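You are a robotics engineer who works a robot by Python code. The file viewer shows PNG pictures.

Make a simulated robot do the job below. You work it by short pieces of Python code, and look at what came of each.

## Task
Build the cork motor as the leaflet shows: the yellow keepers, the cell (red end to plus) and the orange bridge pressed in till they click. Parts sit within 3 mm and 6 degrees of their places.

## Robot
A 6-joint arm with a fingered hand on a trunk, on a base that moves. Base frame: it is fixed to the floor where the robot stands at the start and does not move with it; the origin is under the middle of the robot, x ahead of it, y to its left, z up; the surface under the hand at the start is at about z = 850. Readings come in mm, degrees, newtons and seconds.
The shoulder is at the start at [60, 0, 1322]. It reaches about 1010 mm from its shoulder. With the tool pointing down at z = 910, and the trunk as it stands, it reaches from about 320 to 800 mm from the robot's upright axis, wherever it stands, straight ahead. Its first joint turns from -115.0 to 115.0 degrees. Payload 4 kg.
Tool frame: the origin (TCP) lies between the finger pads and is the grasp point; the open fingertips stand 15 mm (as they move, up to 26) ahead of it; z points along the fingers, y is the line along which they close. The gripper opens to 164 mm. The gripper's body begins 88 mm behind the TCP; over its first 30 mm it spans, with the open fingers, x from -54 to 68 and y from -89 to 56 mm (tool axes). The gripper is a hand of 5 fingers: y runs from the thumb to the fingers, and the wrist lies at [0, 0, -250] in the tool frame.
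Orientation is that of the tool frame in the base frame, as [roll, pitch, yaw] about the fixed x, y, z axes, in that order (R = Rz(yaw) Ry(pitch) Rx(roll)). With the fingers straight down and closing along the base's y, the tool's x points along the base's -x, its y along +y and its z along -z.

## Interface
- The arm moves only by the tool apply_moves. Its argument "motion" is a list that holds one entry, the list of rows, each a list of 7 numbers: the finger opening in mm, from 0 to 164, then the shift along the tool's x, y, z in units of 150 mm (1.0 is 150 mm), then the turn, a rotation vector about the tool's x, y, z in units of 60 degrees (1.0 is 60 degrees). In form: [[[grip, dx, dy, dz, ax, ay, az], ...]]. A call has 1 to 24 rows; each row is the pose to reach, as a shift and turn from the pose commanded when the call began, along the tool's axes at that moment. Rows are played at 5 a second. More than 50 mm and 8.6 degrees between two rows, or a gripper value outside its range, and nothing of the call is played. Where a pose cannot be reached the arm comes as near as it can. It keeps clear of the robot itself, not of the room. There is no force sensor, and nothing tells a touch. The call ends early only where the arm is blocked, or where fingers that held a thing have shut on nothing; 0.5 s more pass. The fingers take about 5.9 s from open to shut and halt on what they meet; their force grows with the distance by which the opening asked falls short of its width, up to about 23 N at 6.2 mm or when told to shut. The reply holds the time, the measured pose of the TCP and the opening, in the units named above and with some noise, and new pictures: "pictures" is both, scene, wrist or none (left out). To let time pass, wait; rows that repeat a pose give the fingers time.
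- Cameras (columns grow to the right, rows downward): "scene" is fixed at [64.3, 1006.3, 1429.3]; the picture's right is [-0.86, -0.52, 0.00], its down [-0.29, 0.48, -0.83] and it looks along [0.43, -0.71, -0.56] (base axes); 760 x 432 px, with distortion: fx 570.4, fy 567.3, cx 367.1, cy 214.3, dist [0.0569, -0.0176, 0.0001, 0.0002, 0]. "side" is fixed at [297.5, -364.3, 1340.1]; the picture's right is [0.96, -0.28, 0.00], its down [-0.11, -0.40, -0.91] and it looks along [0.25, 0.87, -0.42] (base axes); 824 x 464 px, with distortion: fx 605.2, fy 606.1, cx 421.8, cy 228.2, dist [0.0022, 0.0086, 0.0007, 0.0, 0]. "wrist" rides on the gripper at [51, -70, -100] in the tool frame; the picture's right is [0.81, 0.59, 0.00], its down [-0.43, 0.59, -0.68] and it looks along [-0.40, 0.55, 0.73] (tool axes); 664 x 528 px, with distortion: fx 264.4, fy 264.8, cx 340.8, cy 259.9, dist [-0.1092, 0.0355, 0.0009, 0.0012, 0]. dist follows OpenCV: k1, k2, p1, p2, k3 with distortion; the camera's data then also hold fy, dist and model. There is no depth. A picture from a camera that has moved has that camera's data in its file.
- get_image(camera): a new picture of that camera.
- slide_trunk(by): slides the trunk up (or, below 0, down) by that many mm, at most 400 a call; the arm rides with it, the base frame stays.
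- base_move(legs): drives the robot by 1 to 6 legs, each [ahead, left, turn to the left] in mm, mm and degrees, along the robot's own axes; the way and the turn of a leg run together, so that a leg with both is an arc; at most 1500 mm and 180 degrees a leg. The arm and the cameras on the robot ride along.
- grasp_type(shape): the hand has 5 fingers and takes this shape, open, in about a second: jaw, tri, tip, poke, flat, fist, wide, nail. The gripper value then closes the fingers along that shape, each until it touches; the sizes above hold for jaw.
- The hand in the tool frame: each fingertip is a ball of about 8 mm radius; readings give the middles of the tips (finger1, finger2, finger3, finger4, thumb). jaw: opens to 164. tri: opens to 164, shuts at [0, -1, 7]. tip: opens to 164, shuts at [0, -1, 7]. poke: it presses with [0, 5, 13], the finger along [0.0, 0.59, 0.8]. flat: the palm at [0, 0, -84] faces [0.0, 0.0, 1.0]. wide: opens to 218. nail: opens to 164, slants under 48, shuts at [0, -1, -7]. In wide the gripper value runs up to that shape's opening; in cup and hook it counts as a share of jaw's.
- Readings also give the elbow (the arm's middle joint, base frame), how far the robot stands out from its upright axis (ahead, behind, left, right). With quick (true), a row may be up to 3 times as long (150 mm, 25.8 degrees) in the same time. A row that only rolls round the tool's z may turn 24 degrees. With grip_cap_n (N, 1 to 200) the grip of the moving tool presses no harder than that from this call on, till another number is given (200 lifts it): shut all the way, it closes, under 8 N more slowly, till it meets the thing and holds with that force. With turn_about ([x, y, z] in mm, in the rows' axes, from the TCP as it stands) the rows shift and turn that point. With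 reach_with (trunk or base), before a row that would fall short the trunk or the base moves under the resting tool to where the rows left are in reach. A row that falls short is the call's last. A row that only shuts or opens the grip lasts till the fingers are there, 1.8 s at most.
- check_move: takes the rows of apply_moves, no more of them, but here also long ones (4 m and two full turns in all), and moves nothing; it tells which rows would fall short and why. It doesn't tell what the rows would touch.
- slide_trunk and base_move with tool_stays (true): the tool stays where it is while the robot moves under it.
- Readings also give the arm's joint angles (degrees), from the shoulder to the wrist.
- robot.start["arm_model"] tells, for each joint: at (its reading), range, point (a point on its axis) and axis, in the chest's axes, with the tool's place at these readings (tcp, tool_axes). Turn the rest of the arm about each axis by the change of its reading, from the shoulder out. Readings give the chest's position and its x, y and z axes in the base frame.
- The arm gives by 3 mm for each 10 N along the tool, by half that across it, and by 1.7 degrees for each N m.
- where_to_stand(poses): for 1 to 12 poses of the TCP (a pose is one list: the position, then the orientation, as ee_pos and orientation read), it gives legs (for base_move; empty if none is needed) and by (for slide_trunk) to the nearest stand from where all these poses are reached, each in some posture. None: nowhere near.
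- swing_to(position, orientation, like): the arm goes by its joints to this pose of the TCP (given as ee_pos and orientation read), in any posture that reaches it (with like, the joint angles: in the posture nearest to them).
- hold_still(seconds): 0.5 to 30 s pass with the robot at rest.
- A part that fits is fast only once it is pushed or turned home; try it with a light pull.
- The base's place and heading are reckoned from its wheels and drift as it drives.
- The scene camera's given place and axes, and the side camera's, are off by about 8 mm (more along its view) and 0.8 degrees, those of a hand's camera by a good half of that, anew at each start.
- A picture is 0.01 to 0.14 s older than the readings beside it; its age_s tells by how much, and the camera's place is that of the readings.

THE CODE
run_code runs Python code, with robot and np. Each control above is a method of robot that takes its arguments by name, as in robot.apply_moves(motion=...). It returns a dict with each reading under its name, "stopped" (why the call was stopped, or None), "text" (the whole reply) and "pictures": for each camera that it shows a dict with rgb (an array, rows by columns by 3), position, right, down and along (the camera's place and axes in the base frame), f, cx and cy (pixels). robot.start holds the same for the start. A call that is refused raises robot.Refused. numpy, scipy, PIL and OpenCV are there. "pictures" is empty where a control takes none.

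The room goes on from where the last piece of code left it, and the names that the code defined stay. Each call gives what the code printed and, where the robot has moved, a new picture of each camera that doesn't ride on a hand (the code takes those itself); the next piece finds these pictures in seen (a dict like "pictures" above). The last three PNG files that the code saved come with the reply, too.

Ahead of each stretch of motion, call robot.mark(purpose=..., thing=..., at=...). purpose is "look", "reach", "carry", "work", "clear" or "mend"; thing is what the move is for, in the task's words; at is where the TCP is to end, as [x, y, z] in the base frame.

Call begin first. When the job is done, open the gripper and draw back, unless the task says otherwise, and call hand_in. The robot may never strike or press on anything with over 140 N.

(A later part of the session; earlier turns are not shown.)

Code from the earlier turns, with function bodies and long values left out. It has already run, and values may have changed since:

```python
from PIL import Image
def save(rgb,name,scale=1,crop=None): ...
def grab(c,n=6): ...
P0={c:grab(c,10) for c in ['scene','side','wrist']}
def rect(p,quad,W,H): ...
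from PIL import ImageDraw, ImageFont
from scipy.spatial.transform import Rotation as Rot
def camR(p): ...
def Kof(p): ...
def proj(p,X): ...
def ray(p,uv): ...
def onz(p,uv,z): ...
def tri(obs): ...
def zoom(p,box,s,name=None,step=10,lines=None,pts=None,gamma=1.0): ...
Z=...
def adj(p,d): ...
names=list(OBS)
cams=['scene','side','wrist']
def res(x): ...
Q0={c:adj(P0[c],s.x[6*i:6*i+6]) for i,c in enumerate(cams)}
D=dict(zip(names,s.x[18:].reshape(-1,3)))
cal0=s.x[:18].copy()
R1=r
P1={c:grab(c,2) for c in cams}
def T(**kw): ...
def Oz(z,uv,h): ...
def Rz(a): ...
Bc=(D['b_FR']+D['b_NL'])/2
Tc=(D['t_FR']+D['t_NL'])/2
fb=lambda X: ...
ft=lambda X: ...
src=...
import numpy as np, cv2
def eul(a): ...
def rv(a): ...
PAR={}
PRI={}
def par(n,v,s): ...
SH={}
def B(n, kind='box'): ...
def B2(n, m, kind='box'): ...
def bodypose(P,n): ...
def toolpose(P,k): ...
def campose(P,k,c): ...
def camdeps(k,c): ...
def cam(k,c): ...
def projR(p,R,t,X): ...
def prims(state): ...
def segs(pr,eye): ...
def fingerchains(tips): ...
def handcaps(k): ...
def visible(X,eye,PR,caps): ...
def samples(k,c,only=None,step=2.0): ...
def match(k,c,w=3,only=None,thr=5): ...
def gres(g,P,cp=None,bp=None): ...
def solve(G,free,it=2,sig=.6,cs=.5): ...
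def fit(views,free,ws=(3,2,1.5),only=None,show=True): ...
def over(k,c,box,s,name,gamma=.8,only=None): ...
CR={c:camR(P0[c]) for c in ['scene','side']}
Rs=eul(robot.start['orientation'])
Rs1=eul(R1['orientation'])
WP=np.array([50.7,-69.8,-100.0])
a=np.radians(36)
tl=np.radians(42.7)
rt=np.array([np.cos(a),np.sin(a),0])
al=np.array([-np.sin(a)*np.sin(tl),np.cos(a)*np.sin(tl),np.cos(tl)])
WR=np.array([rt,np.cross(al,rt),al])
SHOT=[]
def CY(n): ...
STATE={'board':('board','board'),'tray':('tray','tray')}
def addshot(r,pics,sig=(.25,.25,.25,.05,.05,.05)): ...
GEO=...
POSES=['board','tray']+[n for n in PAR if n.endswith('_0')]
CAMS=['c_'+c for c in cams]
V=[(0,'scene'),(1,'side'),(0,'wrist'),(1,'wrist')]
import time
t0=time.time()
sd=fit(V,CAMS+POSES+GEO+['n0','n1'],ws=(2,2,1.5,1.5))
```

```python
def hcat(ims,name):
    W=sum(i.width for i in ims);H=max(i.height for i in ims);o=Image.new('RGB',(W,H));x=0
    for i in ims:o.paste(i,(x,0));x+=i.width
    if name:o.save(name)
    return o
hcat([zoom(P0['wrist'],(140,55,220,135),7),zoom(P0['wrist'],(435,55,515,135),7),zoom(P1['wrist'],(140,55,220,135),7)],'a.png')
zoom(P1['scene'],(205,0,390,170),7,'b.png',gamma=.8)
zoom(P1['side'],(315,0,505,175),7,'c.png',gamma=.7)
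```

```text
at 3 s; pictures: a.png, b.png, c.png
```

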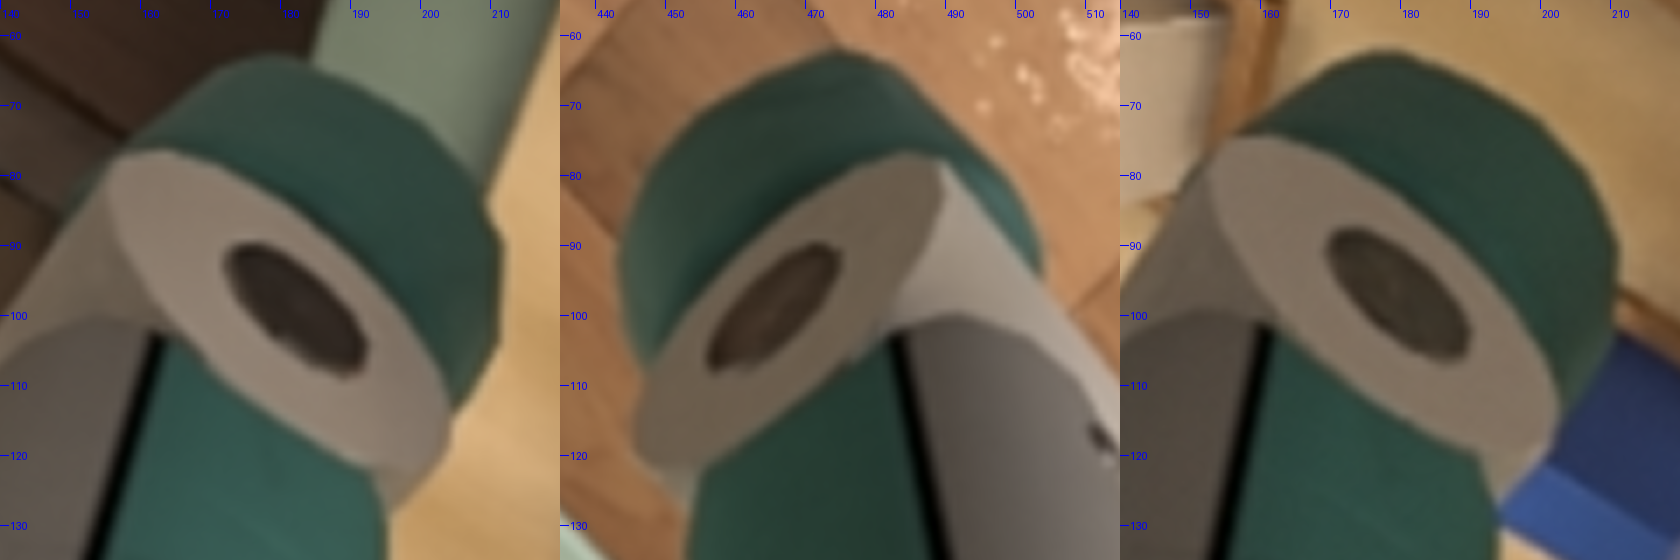

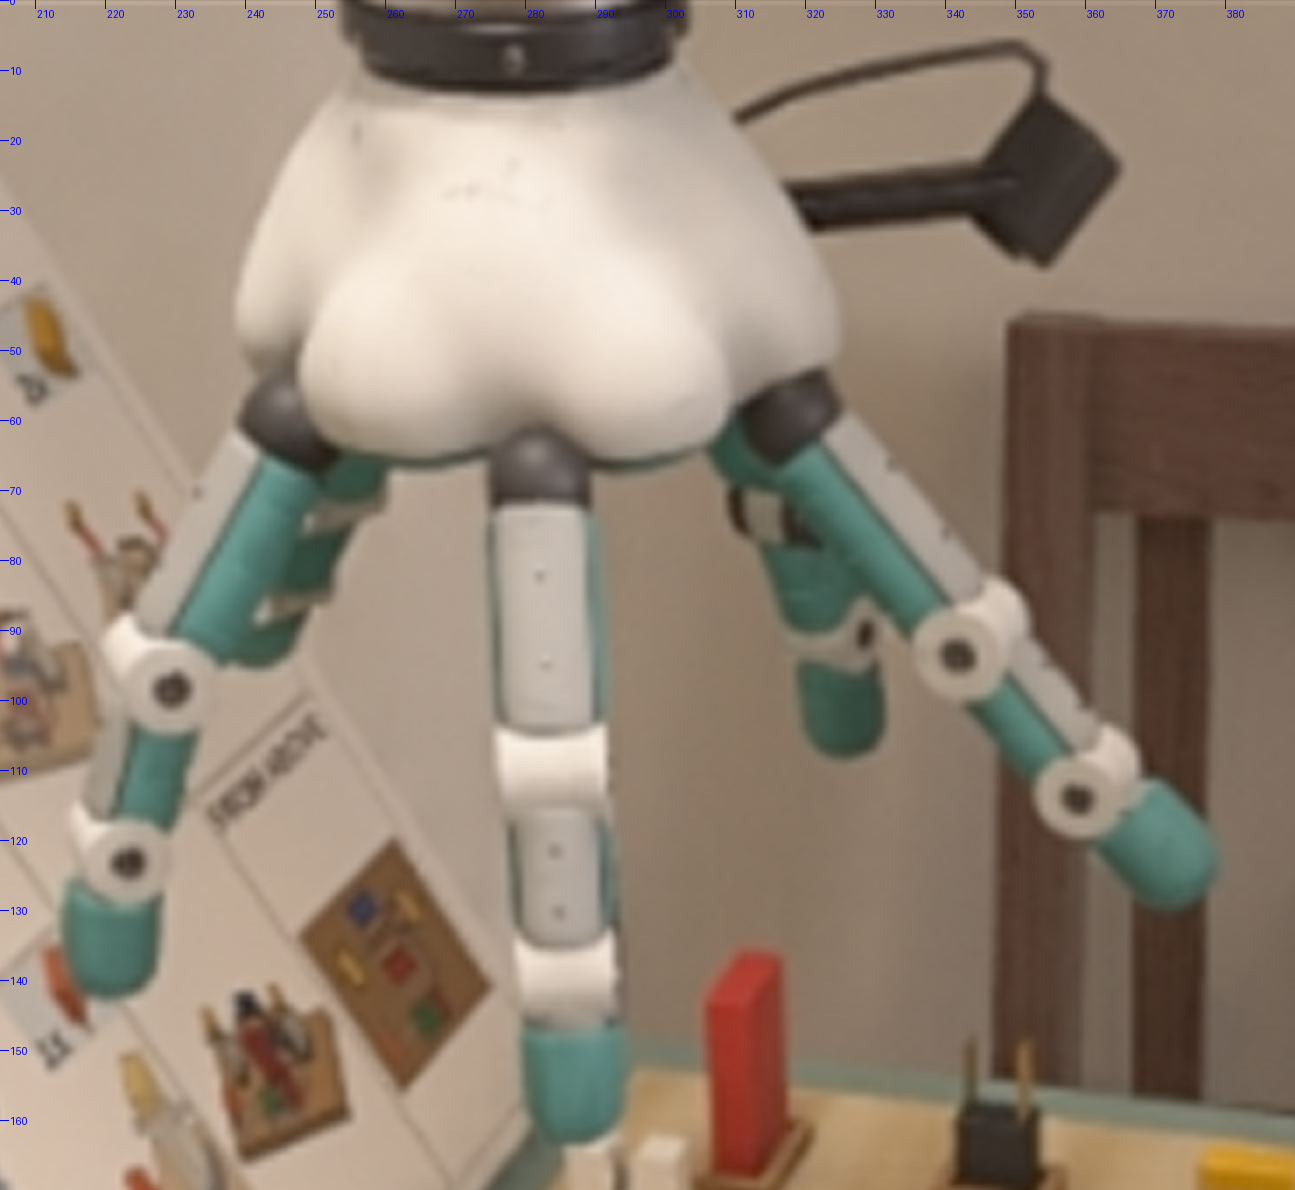

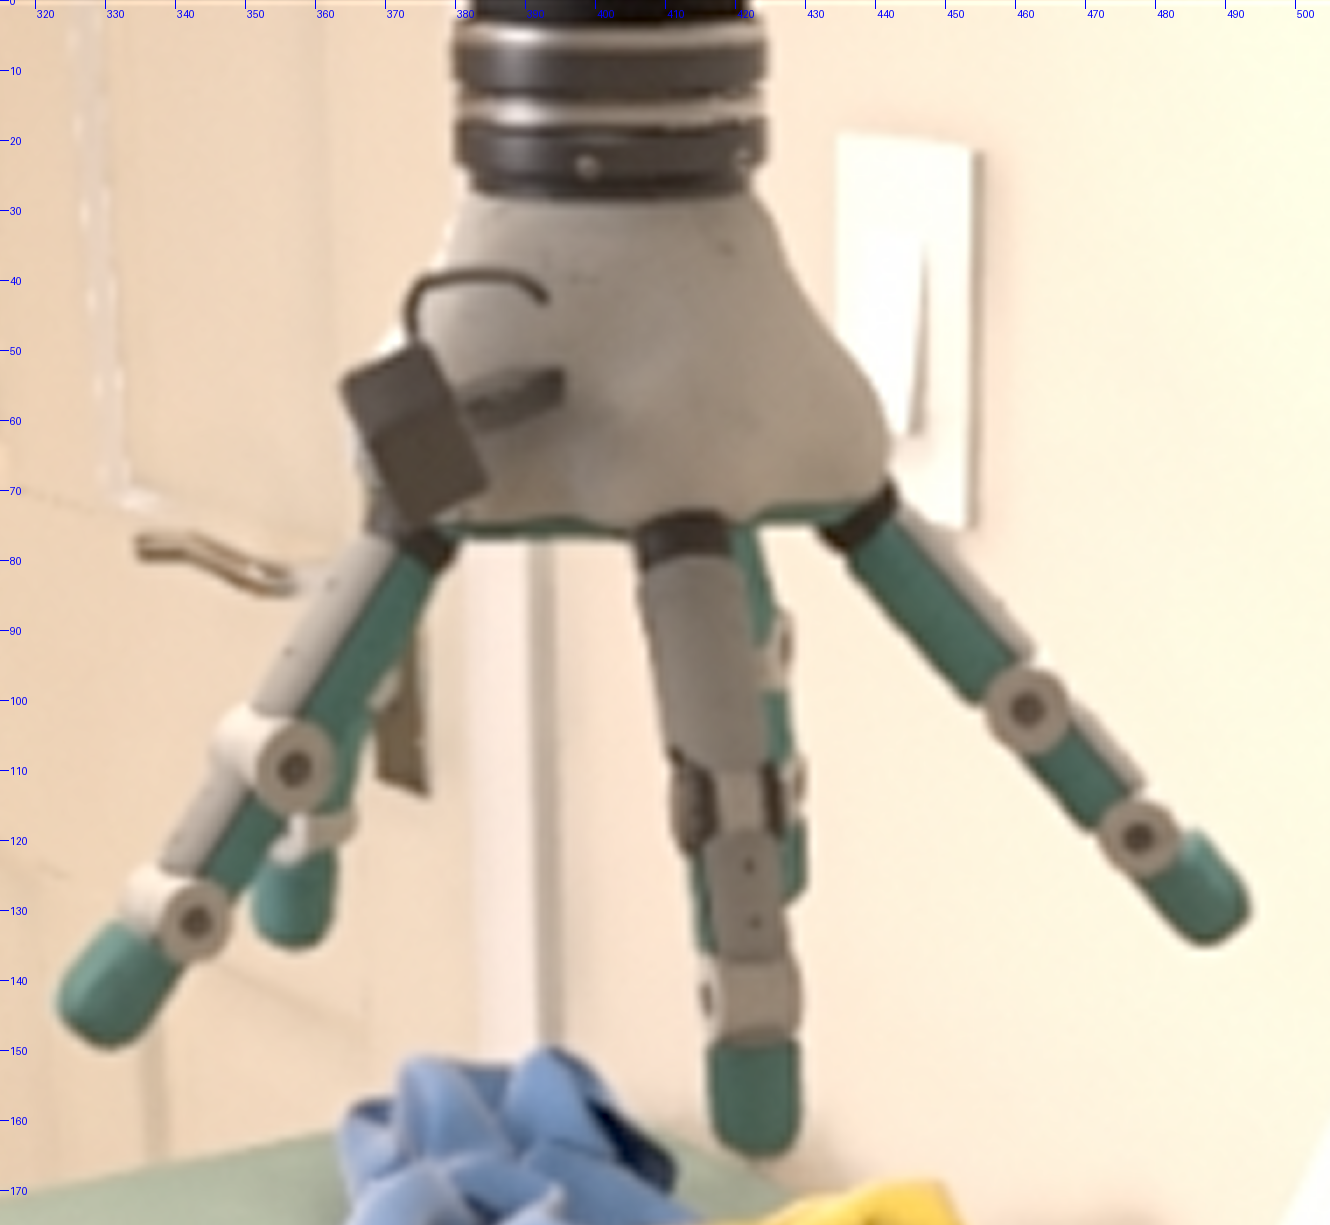

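```python
src=open('lib.py').read()
src=src.replace("""        for f in free:
            ix=off[f]""","""        for deps,fn in EXTRA:
            idx=[];J=[]
            if not any(f in off for f in deps): continue
            r=fn()
            for f in dict.fromkeys(deps):
                if f in off:
                    for i in range(len(PAR[f])): idx.append(off[f]+i);J.append(pert(f,i,fn))
            J=(np.array(J)-r)/1e-3; W=1/(1+(r/3)**2); Hh[np.ix_(idx,idx)]+=(J*W)@J.T; b[idx]+=(J*W)@r
        for f in free:
            ix=off[f]""")
src=src.replace("PAR={}; PRI={}","").replace("SH={}","")
open('lib.py','w').write(src); exec(src)
EXTRA=[]
par('dip',[15,9],[4,2])
FA=np.radians([-18,54,126,198,-90])
def handpt(k,c,i,kind,uv,sg):
    def fn():
        R,t=toolpose(PAR,k); Rc,eye=campose(PAR,k,c); q=np.array(SHOT[k]['tips'][i],float)
        if kind=='cap':
            tg=np.array([-np.sin(FA[i]),np.cos(FA[i]),0]); s=np.sign((R.T@(eye-t)-q)@tg)
            q=q+[0,0,-PAR['dip'][0]]+s*tg*PAR['dip'][1]
        return (projR(P0[c],Rc,eye,(t+R@q)[None])[0]-uv)/sg
    EXTRA.append((['dip','n%d'%k,'c_'+c],fn))
zz=lambda o,s,uv:np.array(o)+np.array(uv)/s
for i,uv in[(0,(167,1006)),(3,(910,921)),(4,(602,1067))]: handpt(0,'side',i,'cap',zz((345,0),5,uv),.6)
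for i,uv in[(2,(198,648)),(0,(1106,625)),(4,(891,447))]: handpt(0,'scene',i,'cap',zz((315,0),9,uv),.5)
handpt(0,'wrist',4,'cap',zz((140,55),7,(296,310)),2);handpt(0,'wrist',0,'cap',zz((435,55),7,(774-560,308)),2);handpt(1,'wrist',4,'cap',zz((140,55),7,(1399-1120,295)),2)
for i,uv in[(2,(128,862)),(4,(865,632))]: handpt(1,'scene',i,'cap',zz((205,0),7,uv),.5)
handpt(1,'side',4,'cap',zz((315,0),7,(706,997)),.6)
for i,uv in[(0,(1169,864)),(2,(110,955)),(1,(575,1096)),(4,(842,720))]: handpt(1,'scene',i,'tip',zz((205,0),7,uv),.8)
for i,uv in[(0,(104,1004)),(3,(1207,903)),(4,(755,1114)),(1,(294,912))]: handpt(1,'side',i,'tip',zz((315,0),7,uv),.8)
par('tsz',[250,390,4.5],[3,3,.1])
PAR['tray'][2]+=0.3
sd=fit(V,CAMS+POSES+GEO+['n0','n1','dip'],ws=(2,1.5,1.5))
for n in CAMS+POSES+['n0','n1','dip','tsz','bsz']: print(n,PAR[n],sd[n])
print(np.array([fn() for d,fn in EXTRA]).T)
```

```text
(0, 'scene', 1334, 0.16) (1, 'side', 1450, 0.17) (0, 'wrist', 912, 0.18) (1, 'wrist', 840, 0.19) 
c_scene [-4.71 -1.4  -7.23 -0.03  0.92 -0.37] [1.99 1.01 1.97 0.06 0.13 0.1 ]
c_side [ 4.75 -3.11 -3.68  0.06  0.54  0.68] [2.13 1.01 1.87 0.06 0.14 0.08]
c_wrist [ 5.13 -0.48 -8.96  0.01  0.15 -0.19] [0.43 0.52 0.47 0.08 0.12 0.12]
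board [464.91 595.82 863.89   0.01   0.    16.72] [0.68 0.67 0.77 0.03 0.03 0.17]
tray [575.69 281.52 853.3   -0.02  -0.01  17.15] [0.64 0.57 0.77 0.03 0.03 0.15]
p1_0 [656.13 264.22 852.25   0.06  -0.09  17.64] [0.74 0.71 1.91 0.22 0.24 0.57]
p2_0 [601.94 437.84 851.92   0.08   0.03  18.03] [0.58 0.62 1.91 0.26 0.25 0.73]
red_0 [685.85 167.14 851.86   0.02  -0.01  17.17] [0.95 0.87 2.11 0.27 0.26 0.85]
blue_0 [629.07 350.99 851.67  -0.01  -0.03  16.9 ] [0.62 0.64 2.1  0.26 0.25 0.64]
brush_0 [613.5  145.07 853.13  -0.02   0.    15.71] [0.91 0.8  1.71 0.29 0.28 1.07]
rotor_0 [563.48 288.33 868.36  -0.05  -0.02  17.24] [0.6  0.56 0.75 0.19 0.29 0.2 ]
cell_0 [500.52 259.05 866.23  -0.     0.    17.6 ] [0.62 0.57 0.77 0.26 0.3  0.35]
bridge_0 [528.65 425.92 886.97  -0.05  -0.03  17.08] [0.51 0.51 0.73 0.3  0.29 1.04]
k1_0 [540.53 122.67 878.39  -0.06  -0.04  17.71] [0.92 0.78 0.81 0.3  0.3  1.12]
k2_0 [461.8  394.69 878.27  -0.04  -0.01  17.63] [0.52 0.52 0.75 0.3  0.3  1.34]
n0 [ 1.24 -3.04 -0.5  -0.01  0.03  0.06] [0.7  0.67 0.33 0.06 0.06 0.07]
n1 [-0.03  0.03  0.1   0.02 -0.01  0.01] [0.25 0.25 0.23 0.05 0.05 0.05]
dip [21.45  9.24] [0.54 0.4 ]
tsz [251.73 393.74   4.55] [0.6  0.88 0.1 ]
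bsz [150.44 202.51  13.18] [0.41 0.53 0.32]
[[-2.97  3.89  0.76 -4.19  2.63  0.56 -0.84  1.77  0.37 -5.37  0.82 -0.41 -1.42  0.77 -0.63 -1.41  1.46 -1.16 -0.35  0.83]
 [ 0.76 -0.44 -1.65  0.51  0.44 -0.96 -0.74 -2.14  0.33  1.16  0.71  0.65 -0.03 -0.62 -0.05  0.37  0.03 -0.59 -1.26  0.61]]
at 3 s; pictures: none, as the robot has not moved
```

```python
HP=[]
par('dip',[18,9,0],[4,2,4])
def handpt(k,c,i,kind,uv,sg):
    def fn():
        R,t=toolpose(PAR,k); Rc,eye=campose(PAR,k,c); q=np.array(SHOT[k]['tips'][i],float)
        if kind=='cap':
            e=np.array([np.cos(FA[i]),np.sin(FA[i]),0]);tg=np.array([-np.sin(FA[i]),np.cos(FA[i]),0]); s=np.sign((R.T@(eye-t)-q)@tg)
            q=q+[0,0,-PAR['dip'][0]]+s*tg*PAR['dip'][1]+e*PAR['dip'][2]
        return (projR(P0[c],Rc,eye,(t+R@q)[None])[0]-uv)/sg
    EXTRA.append((['dip','n%d'%k,'c_'+c],fn))
EXTRA.clear()
for i,uv in[(0,(167,1006)),(3,(910,921)),(4,(602,1067))]: handpt(0,'side',i,'cap',zz((345,0),5,uv),.6)
for i,uv in[(2,(198,648)),(0,(1106,625)),(4,(891,447))]: handpt(0,'scene',i,'cap',zz((315,0),9,uv),.5)
handpt(0,'wrist',4,'cap',zz((140,55),7,(296,310)),2.5);handpt(0,'wrist',0,'cap',zz((435,55),7,(774-560,308)),2.5);handpt(1,'wrist',4,'cap',zz((140,55),7,(1399-1120,295)),2.5)
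for i,uv in[(2,(128,862)),(4,(865,632))]: handpt(1,'scene',i,'cap',zz((205,0),7,uv),.5)
handpt(1,'side',4,'cap',zz((315,0),7,(706,997)),.6)
for i,uv in[(0,(1169,864)),(2,(110,955)),(1,(575,1096)),(4,(842,720))]: handpt(1,'scene',i,'tip',zz((205,0),7,uv),.8)
for i,uv in[(0,(104,1004)),(3,(1207,903)),(4,(755,1114)),(1,(294,912))]: handpt(1,'side',i,'tip',zz((315,0),7,uv),.8)
sd=fit(V,CAMS+POSES+GEO+['n0','n1','dip'],ws=(2,1.5,1.5))
for n in CAMS+POSES+['n0','n1','dip','tsz','bsz']: print(n,PAR[n],sd[n])
print(np.array([fn() for d,fn in EXTRA]).T)
```

```text
(0, 'scene', 1335, 0.15) (1, 'side', 1458, 0.17) (0, 'wrist', 930, 0.17) (1, 'wrist', 848, 0.19) 
c_scene [-3.55 -2.69 -1.54 -0.08  0.73 -0.4 ] [1.98 1.02 2.08 0.06 0.13 0.1 ]
c_side [ 6.47 -4.48  5.56  0.08  0.42  0.61] [2.12 1.01 2.21 0.06 0.14 0.08]
c_wrist [ 5.28  0.99 -6.25  0.08  0.28 -0.28] [0.45 0.54 0.57 0.09 0.12 0.12]
board [465.33 595.91 865.91   0.01   0.    16.89] [0.66 0.64 0.8  0.03 0.03 0.17]
tray [575.96 284.73 855.29  -0.02  -0.01  17.3 ] [0.62 0.69 0.81 0.03 0.03 0.15]
p1_0 [655.79 267.83 853.72   0.04  -0.09  17.8 ] [0.72 0.83 1.92 0.22 0.24 0.58]
p2_0 [601.6  439.72 853.49   0.08  -0.    18.14] [0.56 0.64 1.92 0.26 0.25 0.73]
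red_0 [685.48 171.7  853.19   0.02  -0.02  17.24] [0.93 1.04 2.12 0.27 0.26 0.84]
blue_0 [628.72 353.77 853.11   0.02  -0.03  16.97] [0.6  0.71 2.11 0.26 0.25 0.65]
brush_0 [613.8  149.59 854.76  -0.01   0.01  15.95] [0.89 0.98 1.72 0.29 0.28 1.05]
rotor_0 [563.88 291.47 870.21  -0.07  -0.02  17.36] [0.58 0.67 0.78 0.19 0.29 0.21]
cell_0 [501.52 262.3  868.1    0.     0.    17.75] [0.62 0.69 0.8  0.26 0.3  0.35]
bridge_0 [528.96 427.68 888.82  -0.05  -0.02  17.22] [0.49 0.53 0.75 0.3  0.29 1.03]
k1_0 [541.55 127.24 880.06  -0.06  -0.04  17.87] [0.91 0.97 0.82 0.3  0.3  1.11]
k2_0 [462.83 396.61 880.1   -0.04  -0.01  17.69] [0.52 0.54 0.78 0.3  0.3  1.34]
n0 [ 1.8  -1.17 -0.46  0.   -0.    0.05] [0.69 0.71 0.33 0.06 0.06 0.07]
n1 [-0.04  0.01  0.09 -0.    0.01 -0.  ] [0.25 0.25 0.23 0.05 0.05 0.05]
dip [20.99  8.37 -3.23] [0.53 0.38 0.35]
tsz [249.55 390.32   4.57] [0.66 0.99 0.1 ]
bsz [149.21 200.71  13.08] [0.44 0.58 0.32]
[[-0.48  0.3   0.39 -0.32  0.72 -0.13  0.22 -0.29  1.19 -0.17 -0.6  -0.42  0.1   1.01 -0.02 -0.14  0.37  0.07 -0.19  0.47]
 [ 0.55  0.24 -2.12 -0.54 -0.38 -0.63 -0.23 -1.07  0.62  0.14  1.55  0.41 -0.31 -0.75  0.05 -0.13  0.24 -0.36 -0.71  0.73]]
at 3 s; pictures: none, as the robot has not moved
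```

```python
def fplane(k,c,i,uv,off):
    q=cam(k,c); R,t=toolpose(PAR,k); o=R.T@(q['position']-t); d=R.T@ray(q,uv)[0]
    e=np.array([np.cos(FA[i]),np.sin(FA[i]),0]);tg=np.array([-np.sin(FA[i]),np.cos(FA[i]),0]); s=np.sign(o@tg)
    X=o+d*(s*off-o@tg)/(d@tg); return np.array([X@e,X[2]])
print('idle',fplane(1,'scene',0,zz((205,0),7,(790,412)),0),fplane(1,'scene',0,zz((205,0),7,(957,656)),9),fplane(1,'side',0,zz((315,0),7,(294,769)),9),fplane(1,'scene',0,zz((205,0),7,(1078,798)),8.4),fplane(1,'side',0,zz((315,0),7,(196,921)),8.4),fplane(1,'scene',0,zz((205,0),7,(1169,864)),0))
print('open',fplane(1,'scene',2,zz((205,0),7,(290,418)),0),fplane(1,'scene',2,zz((205,0),7,(171,689)),9),fplane(1,'scene',2,zz((205,0),7,(128,862)),8.4))
hcat([zoom(P0['scene'],(45,95,85,125),10),zoom(P0['scene'],(185,15,225,45),10),zoom(P0['scene'],(265,135,305,165),10),zoom(P0['scene'],(175,255,215,285),10)],'a.png')
hcat([zoom(P1['side'],(515,85,555,115),10,gamma=2),zoom(P1['side'],(755,145,795,175),10,gamma=2),zoom(P1['side'],(650,360,690,390),10),zoom(P1['wrist'],(285,205,325,235),10)],'b.png')
```

```text
idle [ 45.38 -88.43] [ 77.87 -49.22] [ 78.15 -49.26] [100.29 -23.6 ] [100.07 -23.72] [115.84  -8.29]
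open [ 46.87 -89.08] [ 75.32 -46.19] [ 87.08 -14.32]
at 3 s; pictures: a.png, b.png
```

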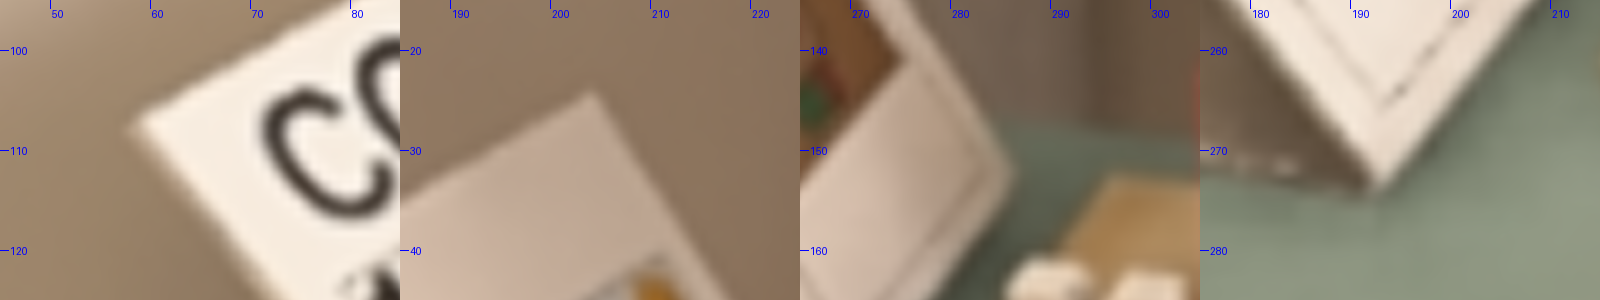

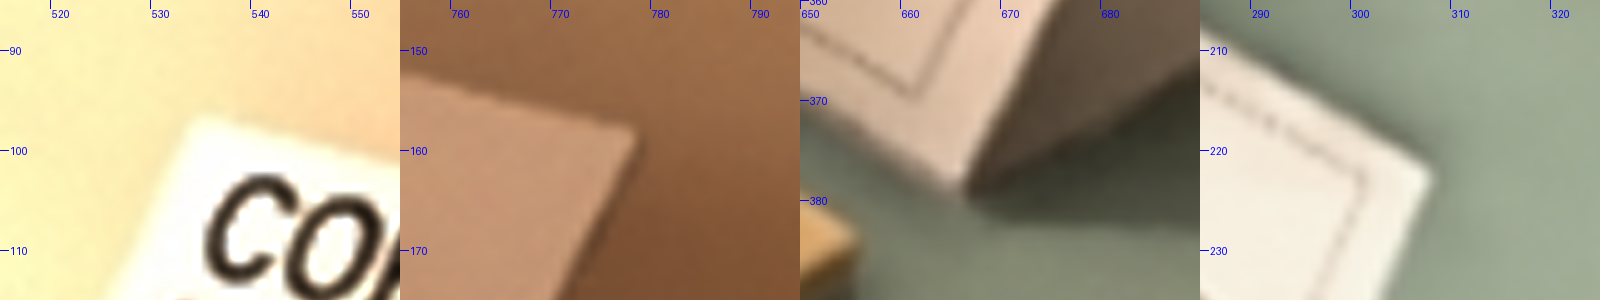

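```python
cs,cd,cw=cam(0,'scene'),cam(1,'side'),cam(1,'wrist')
LF=np.array([tri([(cs,np.array([58.5,107.3])),(cd,np.array([534.3,96.5]))])[0],tri([(cs,np.array([204.3,24])),(cd,np.array([779,158]))])[0],tri([(cs,np.array([286.6,152])),(cd,np.array([666,378.7]))])[0],tri([(cs,np.array([193,274])),(cw,np.array([308.5,222.5]))])[0]])
def loc(X,n): R,t=bodypose(PAR,n); return (np.array(X)-t)@R
def wor(X,n): R,t=bodypose(PAR,n); return np.array(X,float)@R.T+t
print(loc(LF,'tray'))
LN=np.linalg.svd(LF-LF.mean(0))[2][2]; LN*=np.sign(LN[2]); print(LN)
src2=r'''
def fingerchains(tips):
    out=[]
    for i,t in enumerate(np.array(tips,float)):
        e=np.array([np.cos(FA[i]),np.sin(FA[i]),0]); r=t@e; b=e*46+[0,0,-88]
        if r>100: out.append([b,b+(t-b)*.476,b+(t-b)*.796,t]); continue
        j=t-[0,0,21.3]-e*3.2*np.clip((r-60)/30,0,1); d=j-b; L=np.linalg.norm(d); n=np.array([d[2]*e[0],d[2]*e[1],-(d@e)]); n/=np.linalg.norm(n)
        a=min((50.5**2-34**2+L*L)/(2*L),50.5); out.append([b,b+d/L*a+n*np.sqrt(50.5**2-a*a),j,t])
    return out
def handcaps(k):
    R,c=toolpose(PAR,k); L=[]
    for i,ch in enumerate(fingerchains(SHOT[k]['tips'])):
        L+=[(ch[0],ch[1],11),(ch[1],ch[1]+1e-3,14.5 if i==4 else 13),(ch[1],ch[2],10),(ch[2],ch[2]+1e-3,11.7),(ch[2],ch[3],9.7)]
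    return [(c+R@a,c+R@b,r) for a,b,r in L],[(c+R@np.array(a),c+R@np.array(b),r) for a,b,r in [((0,0,-125),(0,0,-130),60),((0,0,-130),(0,0,-330),48),((51,-70,-100),(55,-75,-115),24)]]
def tipsat(r):
    z=-88+21.5+np.sqrt(84.3**2-(r-46)**2*1.17)
    T=[[r*np.cos(a),r*np.sin(a),z] for a in FA]; T[0]=[110.5,-36.3,-8.5];T[3]=[-111,-36.3,-9]; return np.array(T)
def sdist(X,pr):
    l=(X-pr['c'])@pr['R']; h=pr['h']
    q=np.c_[np.hypot(l[:,0],l[:,2])-h[0],np.abs(l[:,1])-h[1]] if pr['kind']=='cyl' else np.abs(l)-h
    return np.linalg.norm(np.maximum(q,0),axis=1)+np.minimum(q.max(1),0)
def clear(c,R,tips,skip=(),lim=12,state=None):
    out={}; PR=prims(state or STATE)
    for i,ch in enumerate(fingerchains(tips)):
        X=np.vstack([np.linspace(ch[j],ch[j+1],25) for j in range(3)])@R.T+c; rad=np.r_[np.full(25,9.5),np.full(25,9),np.full(25,8.2)]
        for pr in PR:
            if pr['obj'] in skip: continue
            d=(sdist(X,pr)-rad).min()
            if d<lim: out[(i,pr['obj'],pr['i'])]=round(float(d),1)
        if -210<loc(c,'tray')[1]<300:
            d=((X-LF.mean(0))@LN-rad).min()
            if d<lim: out[(i,'leaf')]=round(float(d),1)
    return sorted(out.items(),key=lambda t:t[1])
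RD=np.diag([-1.,1,-1])
def Rtool(psi): return Rz(psi)@RD
def path(wps,n,R1=None,rot=(0,1),blend=30,ease=True):
    pts=[CMD['c']]+[np.array(w,float) for w in wps]; poly=[pts[0]]
    for i in range(1,len(pts)-1):
        a,b,c=pts[i-1:i+2]; bl=blend[i-1] if hasattr(blend,'__len__') else blend
        la=np.linalg.norm(a-b);lc=np.linalg.norm(c-b); p=b+(a-b)/la*min(bl,la*(.5 if i>1 else 1)); q=b+(c-b)/lc*min(bl,lc*(.5 if i<len(pts)-2 else 1))
        for t in np.linspace(0,1,12): poly.append((1-t)**2*p+2*t*(1-t)*b+t*t*q)
    poly=np.array(poly+[pts[-1]]); s=np.r_[0,np.cumsum(np.linalg.norm(np.diff(poly,axis=0),axis=1))]+np.arange(len(poly))*1e-9
    t=np.arange(1,n+1)/n; f=t*t*(3-2*t) if ease else t
    X=np.stack([np.interp(f*s[-1],s,poly[:,j]) for j in range(3)],1)
    R1=CMD['R'] if R1 is None else R1; w=Rot.from_matrix(CMD['R'].T@R1).as_rotvec()
    g=np.clip((t-rot[0])/(rot[1]-rot[0]),0,1); a=.15; g=np.where(g<a,g*g/(2*a),np.where(g>1-a,1-a-(1-g)**2/(2*a),g-a/2))/(1-a)
    return [(x,CMD['R']@Rot.from_rotvec(w*q).as_matrix()) for x,q in zip(X,g)]
def rows(ps,grip):
    g=np.broadcast_to(np.array(grip,float),(len(ps),))
    return [[float(gi),*(CMD['R'].T@(x-CMD['c'])/150).tolist(),*(Rot.from_matrix(CMD['R'].T@R).as_rotvec(degrees=True)/60).tolist()] for (x,R),gi in zip(ps,g)]
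def play(ps,grip,shot=True,**kw):
    r=robot.apply_moves(motion=[rows(ps,grip)],**kw)
    CMD['c'],CMD['R']=ps[-1][0].copy(),ps[-1][1].copy(); CMD['g']=float(np.ravel(grip)[-1])
    print('t',r['t'],'stopped',r['stopped'],'pos',r['ee_pos'],'meas-cmd',np.array(r['ee_pos'])-CMD['c'],Rot.from_matrix(eul(r['orientation'])@CMD['R'].T).as_rotvec(degrees=True),'open',r['opening'],'tips',[r['fingertips'][i] for i in(1,2,4)])
    if r['stopped']: print(r['text'])
    if shot: return snap(r)
    return r
def snap(r):
    k=addshot(r,{c:grab(c,1) for c in cams}); print('shot',k); return k
'''
open('lib2.py','w').write(src2); exec(src2)
CMD=dict(c=np.array([519.4,446.6,1107.2]),R=eul([-179.8,0,-179.9]),g=164.)
for r_ in(8,15.5,24,46,90): print(r_,tipsat(r_)[4])
for n,h,psi,r_ in[('brush',25.5,-163,16),('p1',58,-163,15.5),('p2',58,-163,15.5),('red',60,-73,16),('blue',60,-73,16),('rotor',0,-73,25),('cell',0,-73,23)]:
    c=wor([0,0,h+tipsat(r_)[4,2]],n+'_0'); print(n,c,clear(c,Rtool(psi),tipsat(r_+6),skip=[n]))
pb=wor([0,0,0],'brush_0')
ps=path([[570,200,1060],[pb[0],pb[1],965]],24,Rtool(-163.5),blend=120)
rw=np.array(rows(ps,28)); d=np.diff(np.vstack([np.zeros(7),rw]),axis=0); print(np.linalg.norm(d[:,1:4],axis=1).max()*150,np.linalg.norm(d[:,4:],axis=1).max()*60)
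print(robot.check_move(motion=[rw.tolist()])['text'])
print([clear(x,R,tipsat(50),lim=30) for x,R in ps[::3]])
```

```text
[[ 297.97  227.83  258.03]
 [ 296.98 -194.2   258.08]
 [ 146.74 -194.31   -2.57]
 [ 147.6   228.45   -3.94]]
[-0.83 -0.25  0.5 ]
8 [ 0.  -8.   7.1]
15.5 [  0.   -15.5   11.08]
24 [  0.   -24.    14.37]
46 [  0.  -46.   17.8]
90 [  0.   -90.     3.08]
brush [613.81 149.59 891.56] [((0, 'red', 0), 7.1), ((2, 'tray', 5), 7.4), ((1, 'tray', 5), 7.5), ((4, 'tray', 5), 9.3)]
p1 [655.68 267.78 922.8 ] [((0, 'leaf'), 1.3)]
p2 [601.6  439.63 922.56] [((0, 'leaf'), 2.1)]
red [685.45 171.68 924.49] []
blue [628.68 353.75 924.41] []
rotor [563.87 291.49 884.89] [((2, 'tray', 6), 3.0), ((1, 'tray', 6), 3.1), ((1, 'tray', 0), 5.2), ((2, 'tray', 0), 5.2), ((4, 'tray', 0), 5.2), ((4, 'tray', 6), 6.6)]
cell [501.52 262.3  882.14] [((2, 'tray', 7), 1.6), ((1, 'tray', 7), 1.7), ((1, 'tray', 0), 2.9), ((2, 'tray', 0), 2.9), ((4, 'tray', 0), 2.9), ((4, 'tray', 7), 3.8)]
22.29520370107722 8.019609076008463
every row is in reach
fingertips at the last pose, as now bent (base frame): [[708.0, 215.0, 974.0], [684.0, 94.0, 958.0], [582.0, 64.0, 958.0], [495.0, 152.0, 976.0], [587.0, 235.0, 959.0]]
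[[], [], [], [], [], [], [], []]
at 3 s; pictures: scene, side
```

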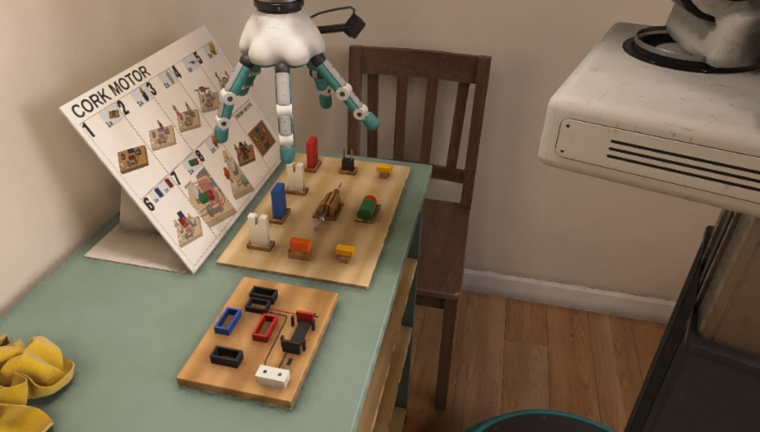

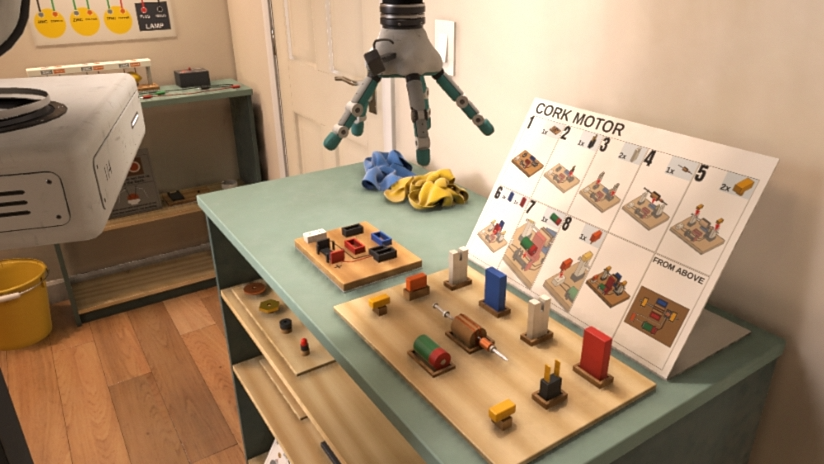

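```python
robot.mark(purpose='reach',thing='brush block',at=[float(pb[0]),float(pb[1]),891.])
k=play(path([[570,200,1060],[pb[0],pb[1],945]],24,Rtool(-163.5),blend=120),28)
print(SHOT[k]['r']['text'])
over(k,'wrist',(0,0,664,528),2,'a.png')
over(k,'side',(440,200,700,463),5,'b.png')
over(k,'scene',(260,30,430,200),7,'c.png')
```

```text
t 9.0 stopped None pos [614.1, 147.4, 944.8] meas-cmd [ 0.3  -2.19 -0.2 ] [-0.12  0.07  0.1 ] open 27.8 tips [[13.8, 18.3, 7.1], [-13.0, 17.7, 7.5], [-0.2, -22.0, 6.1]]
shot 2
t: 9.0
ee_pos: [614.1, 147.4, 944.8]
orientation: [179.9, 0.1, 16.6]
opening: 27.8
shape: tri
fingertips: [[111.1, -36.1, -8.8], [13.8, 18.3, 7.1], [-13.0, 17.7, 7.5], [-112.5, -37.7, -10.2], [-0.2, -22.0, 6.1]]
joint angles: [9.3, 49.6, 0.0, 99.2, 0.0, 31.2, 64.2]
elbow: [373.3, 188.2, 1521.1]
joints allow a turn about the tool's z of: [110.0, -230.0]
trunk travel left (down, up): [-850.0, 140.0]
robot x, y, heading: [21.7, 235.6, 0.1]
stands out: [701.0, 316.0, 308.0, 308.0]
chest position: [23.7, 234.1, 1321.9]
chest axes: [[1.0, 0.001, -0.0019], [-0.001, 1.0, -0.0005], [0.0019, 0.0005, 1.0]]
at 9 s; pictures: scene, side, a.png, b.png, c.png
```

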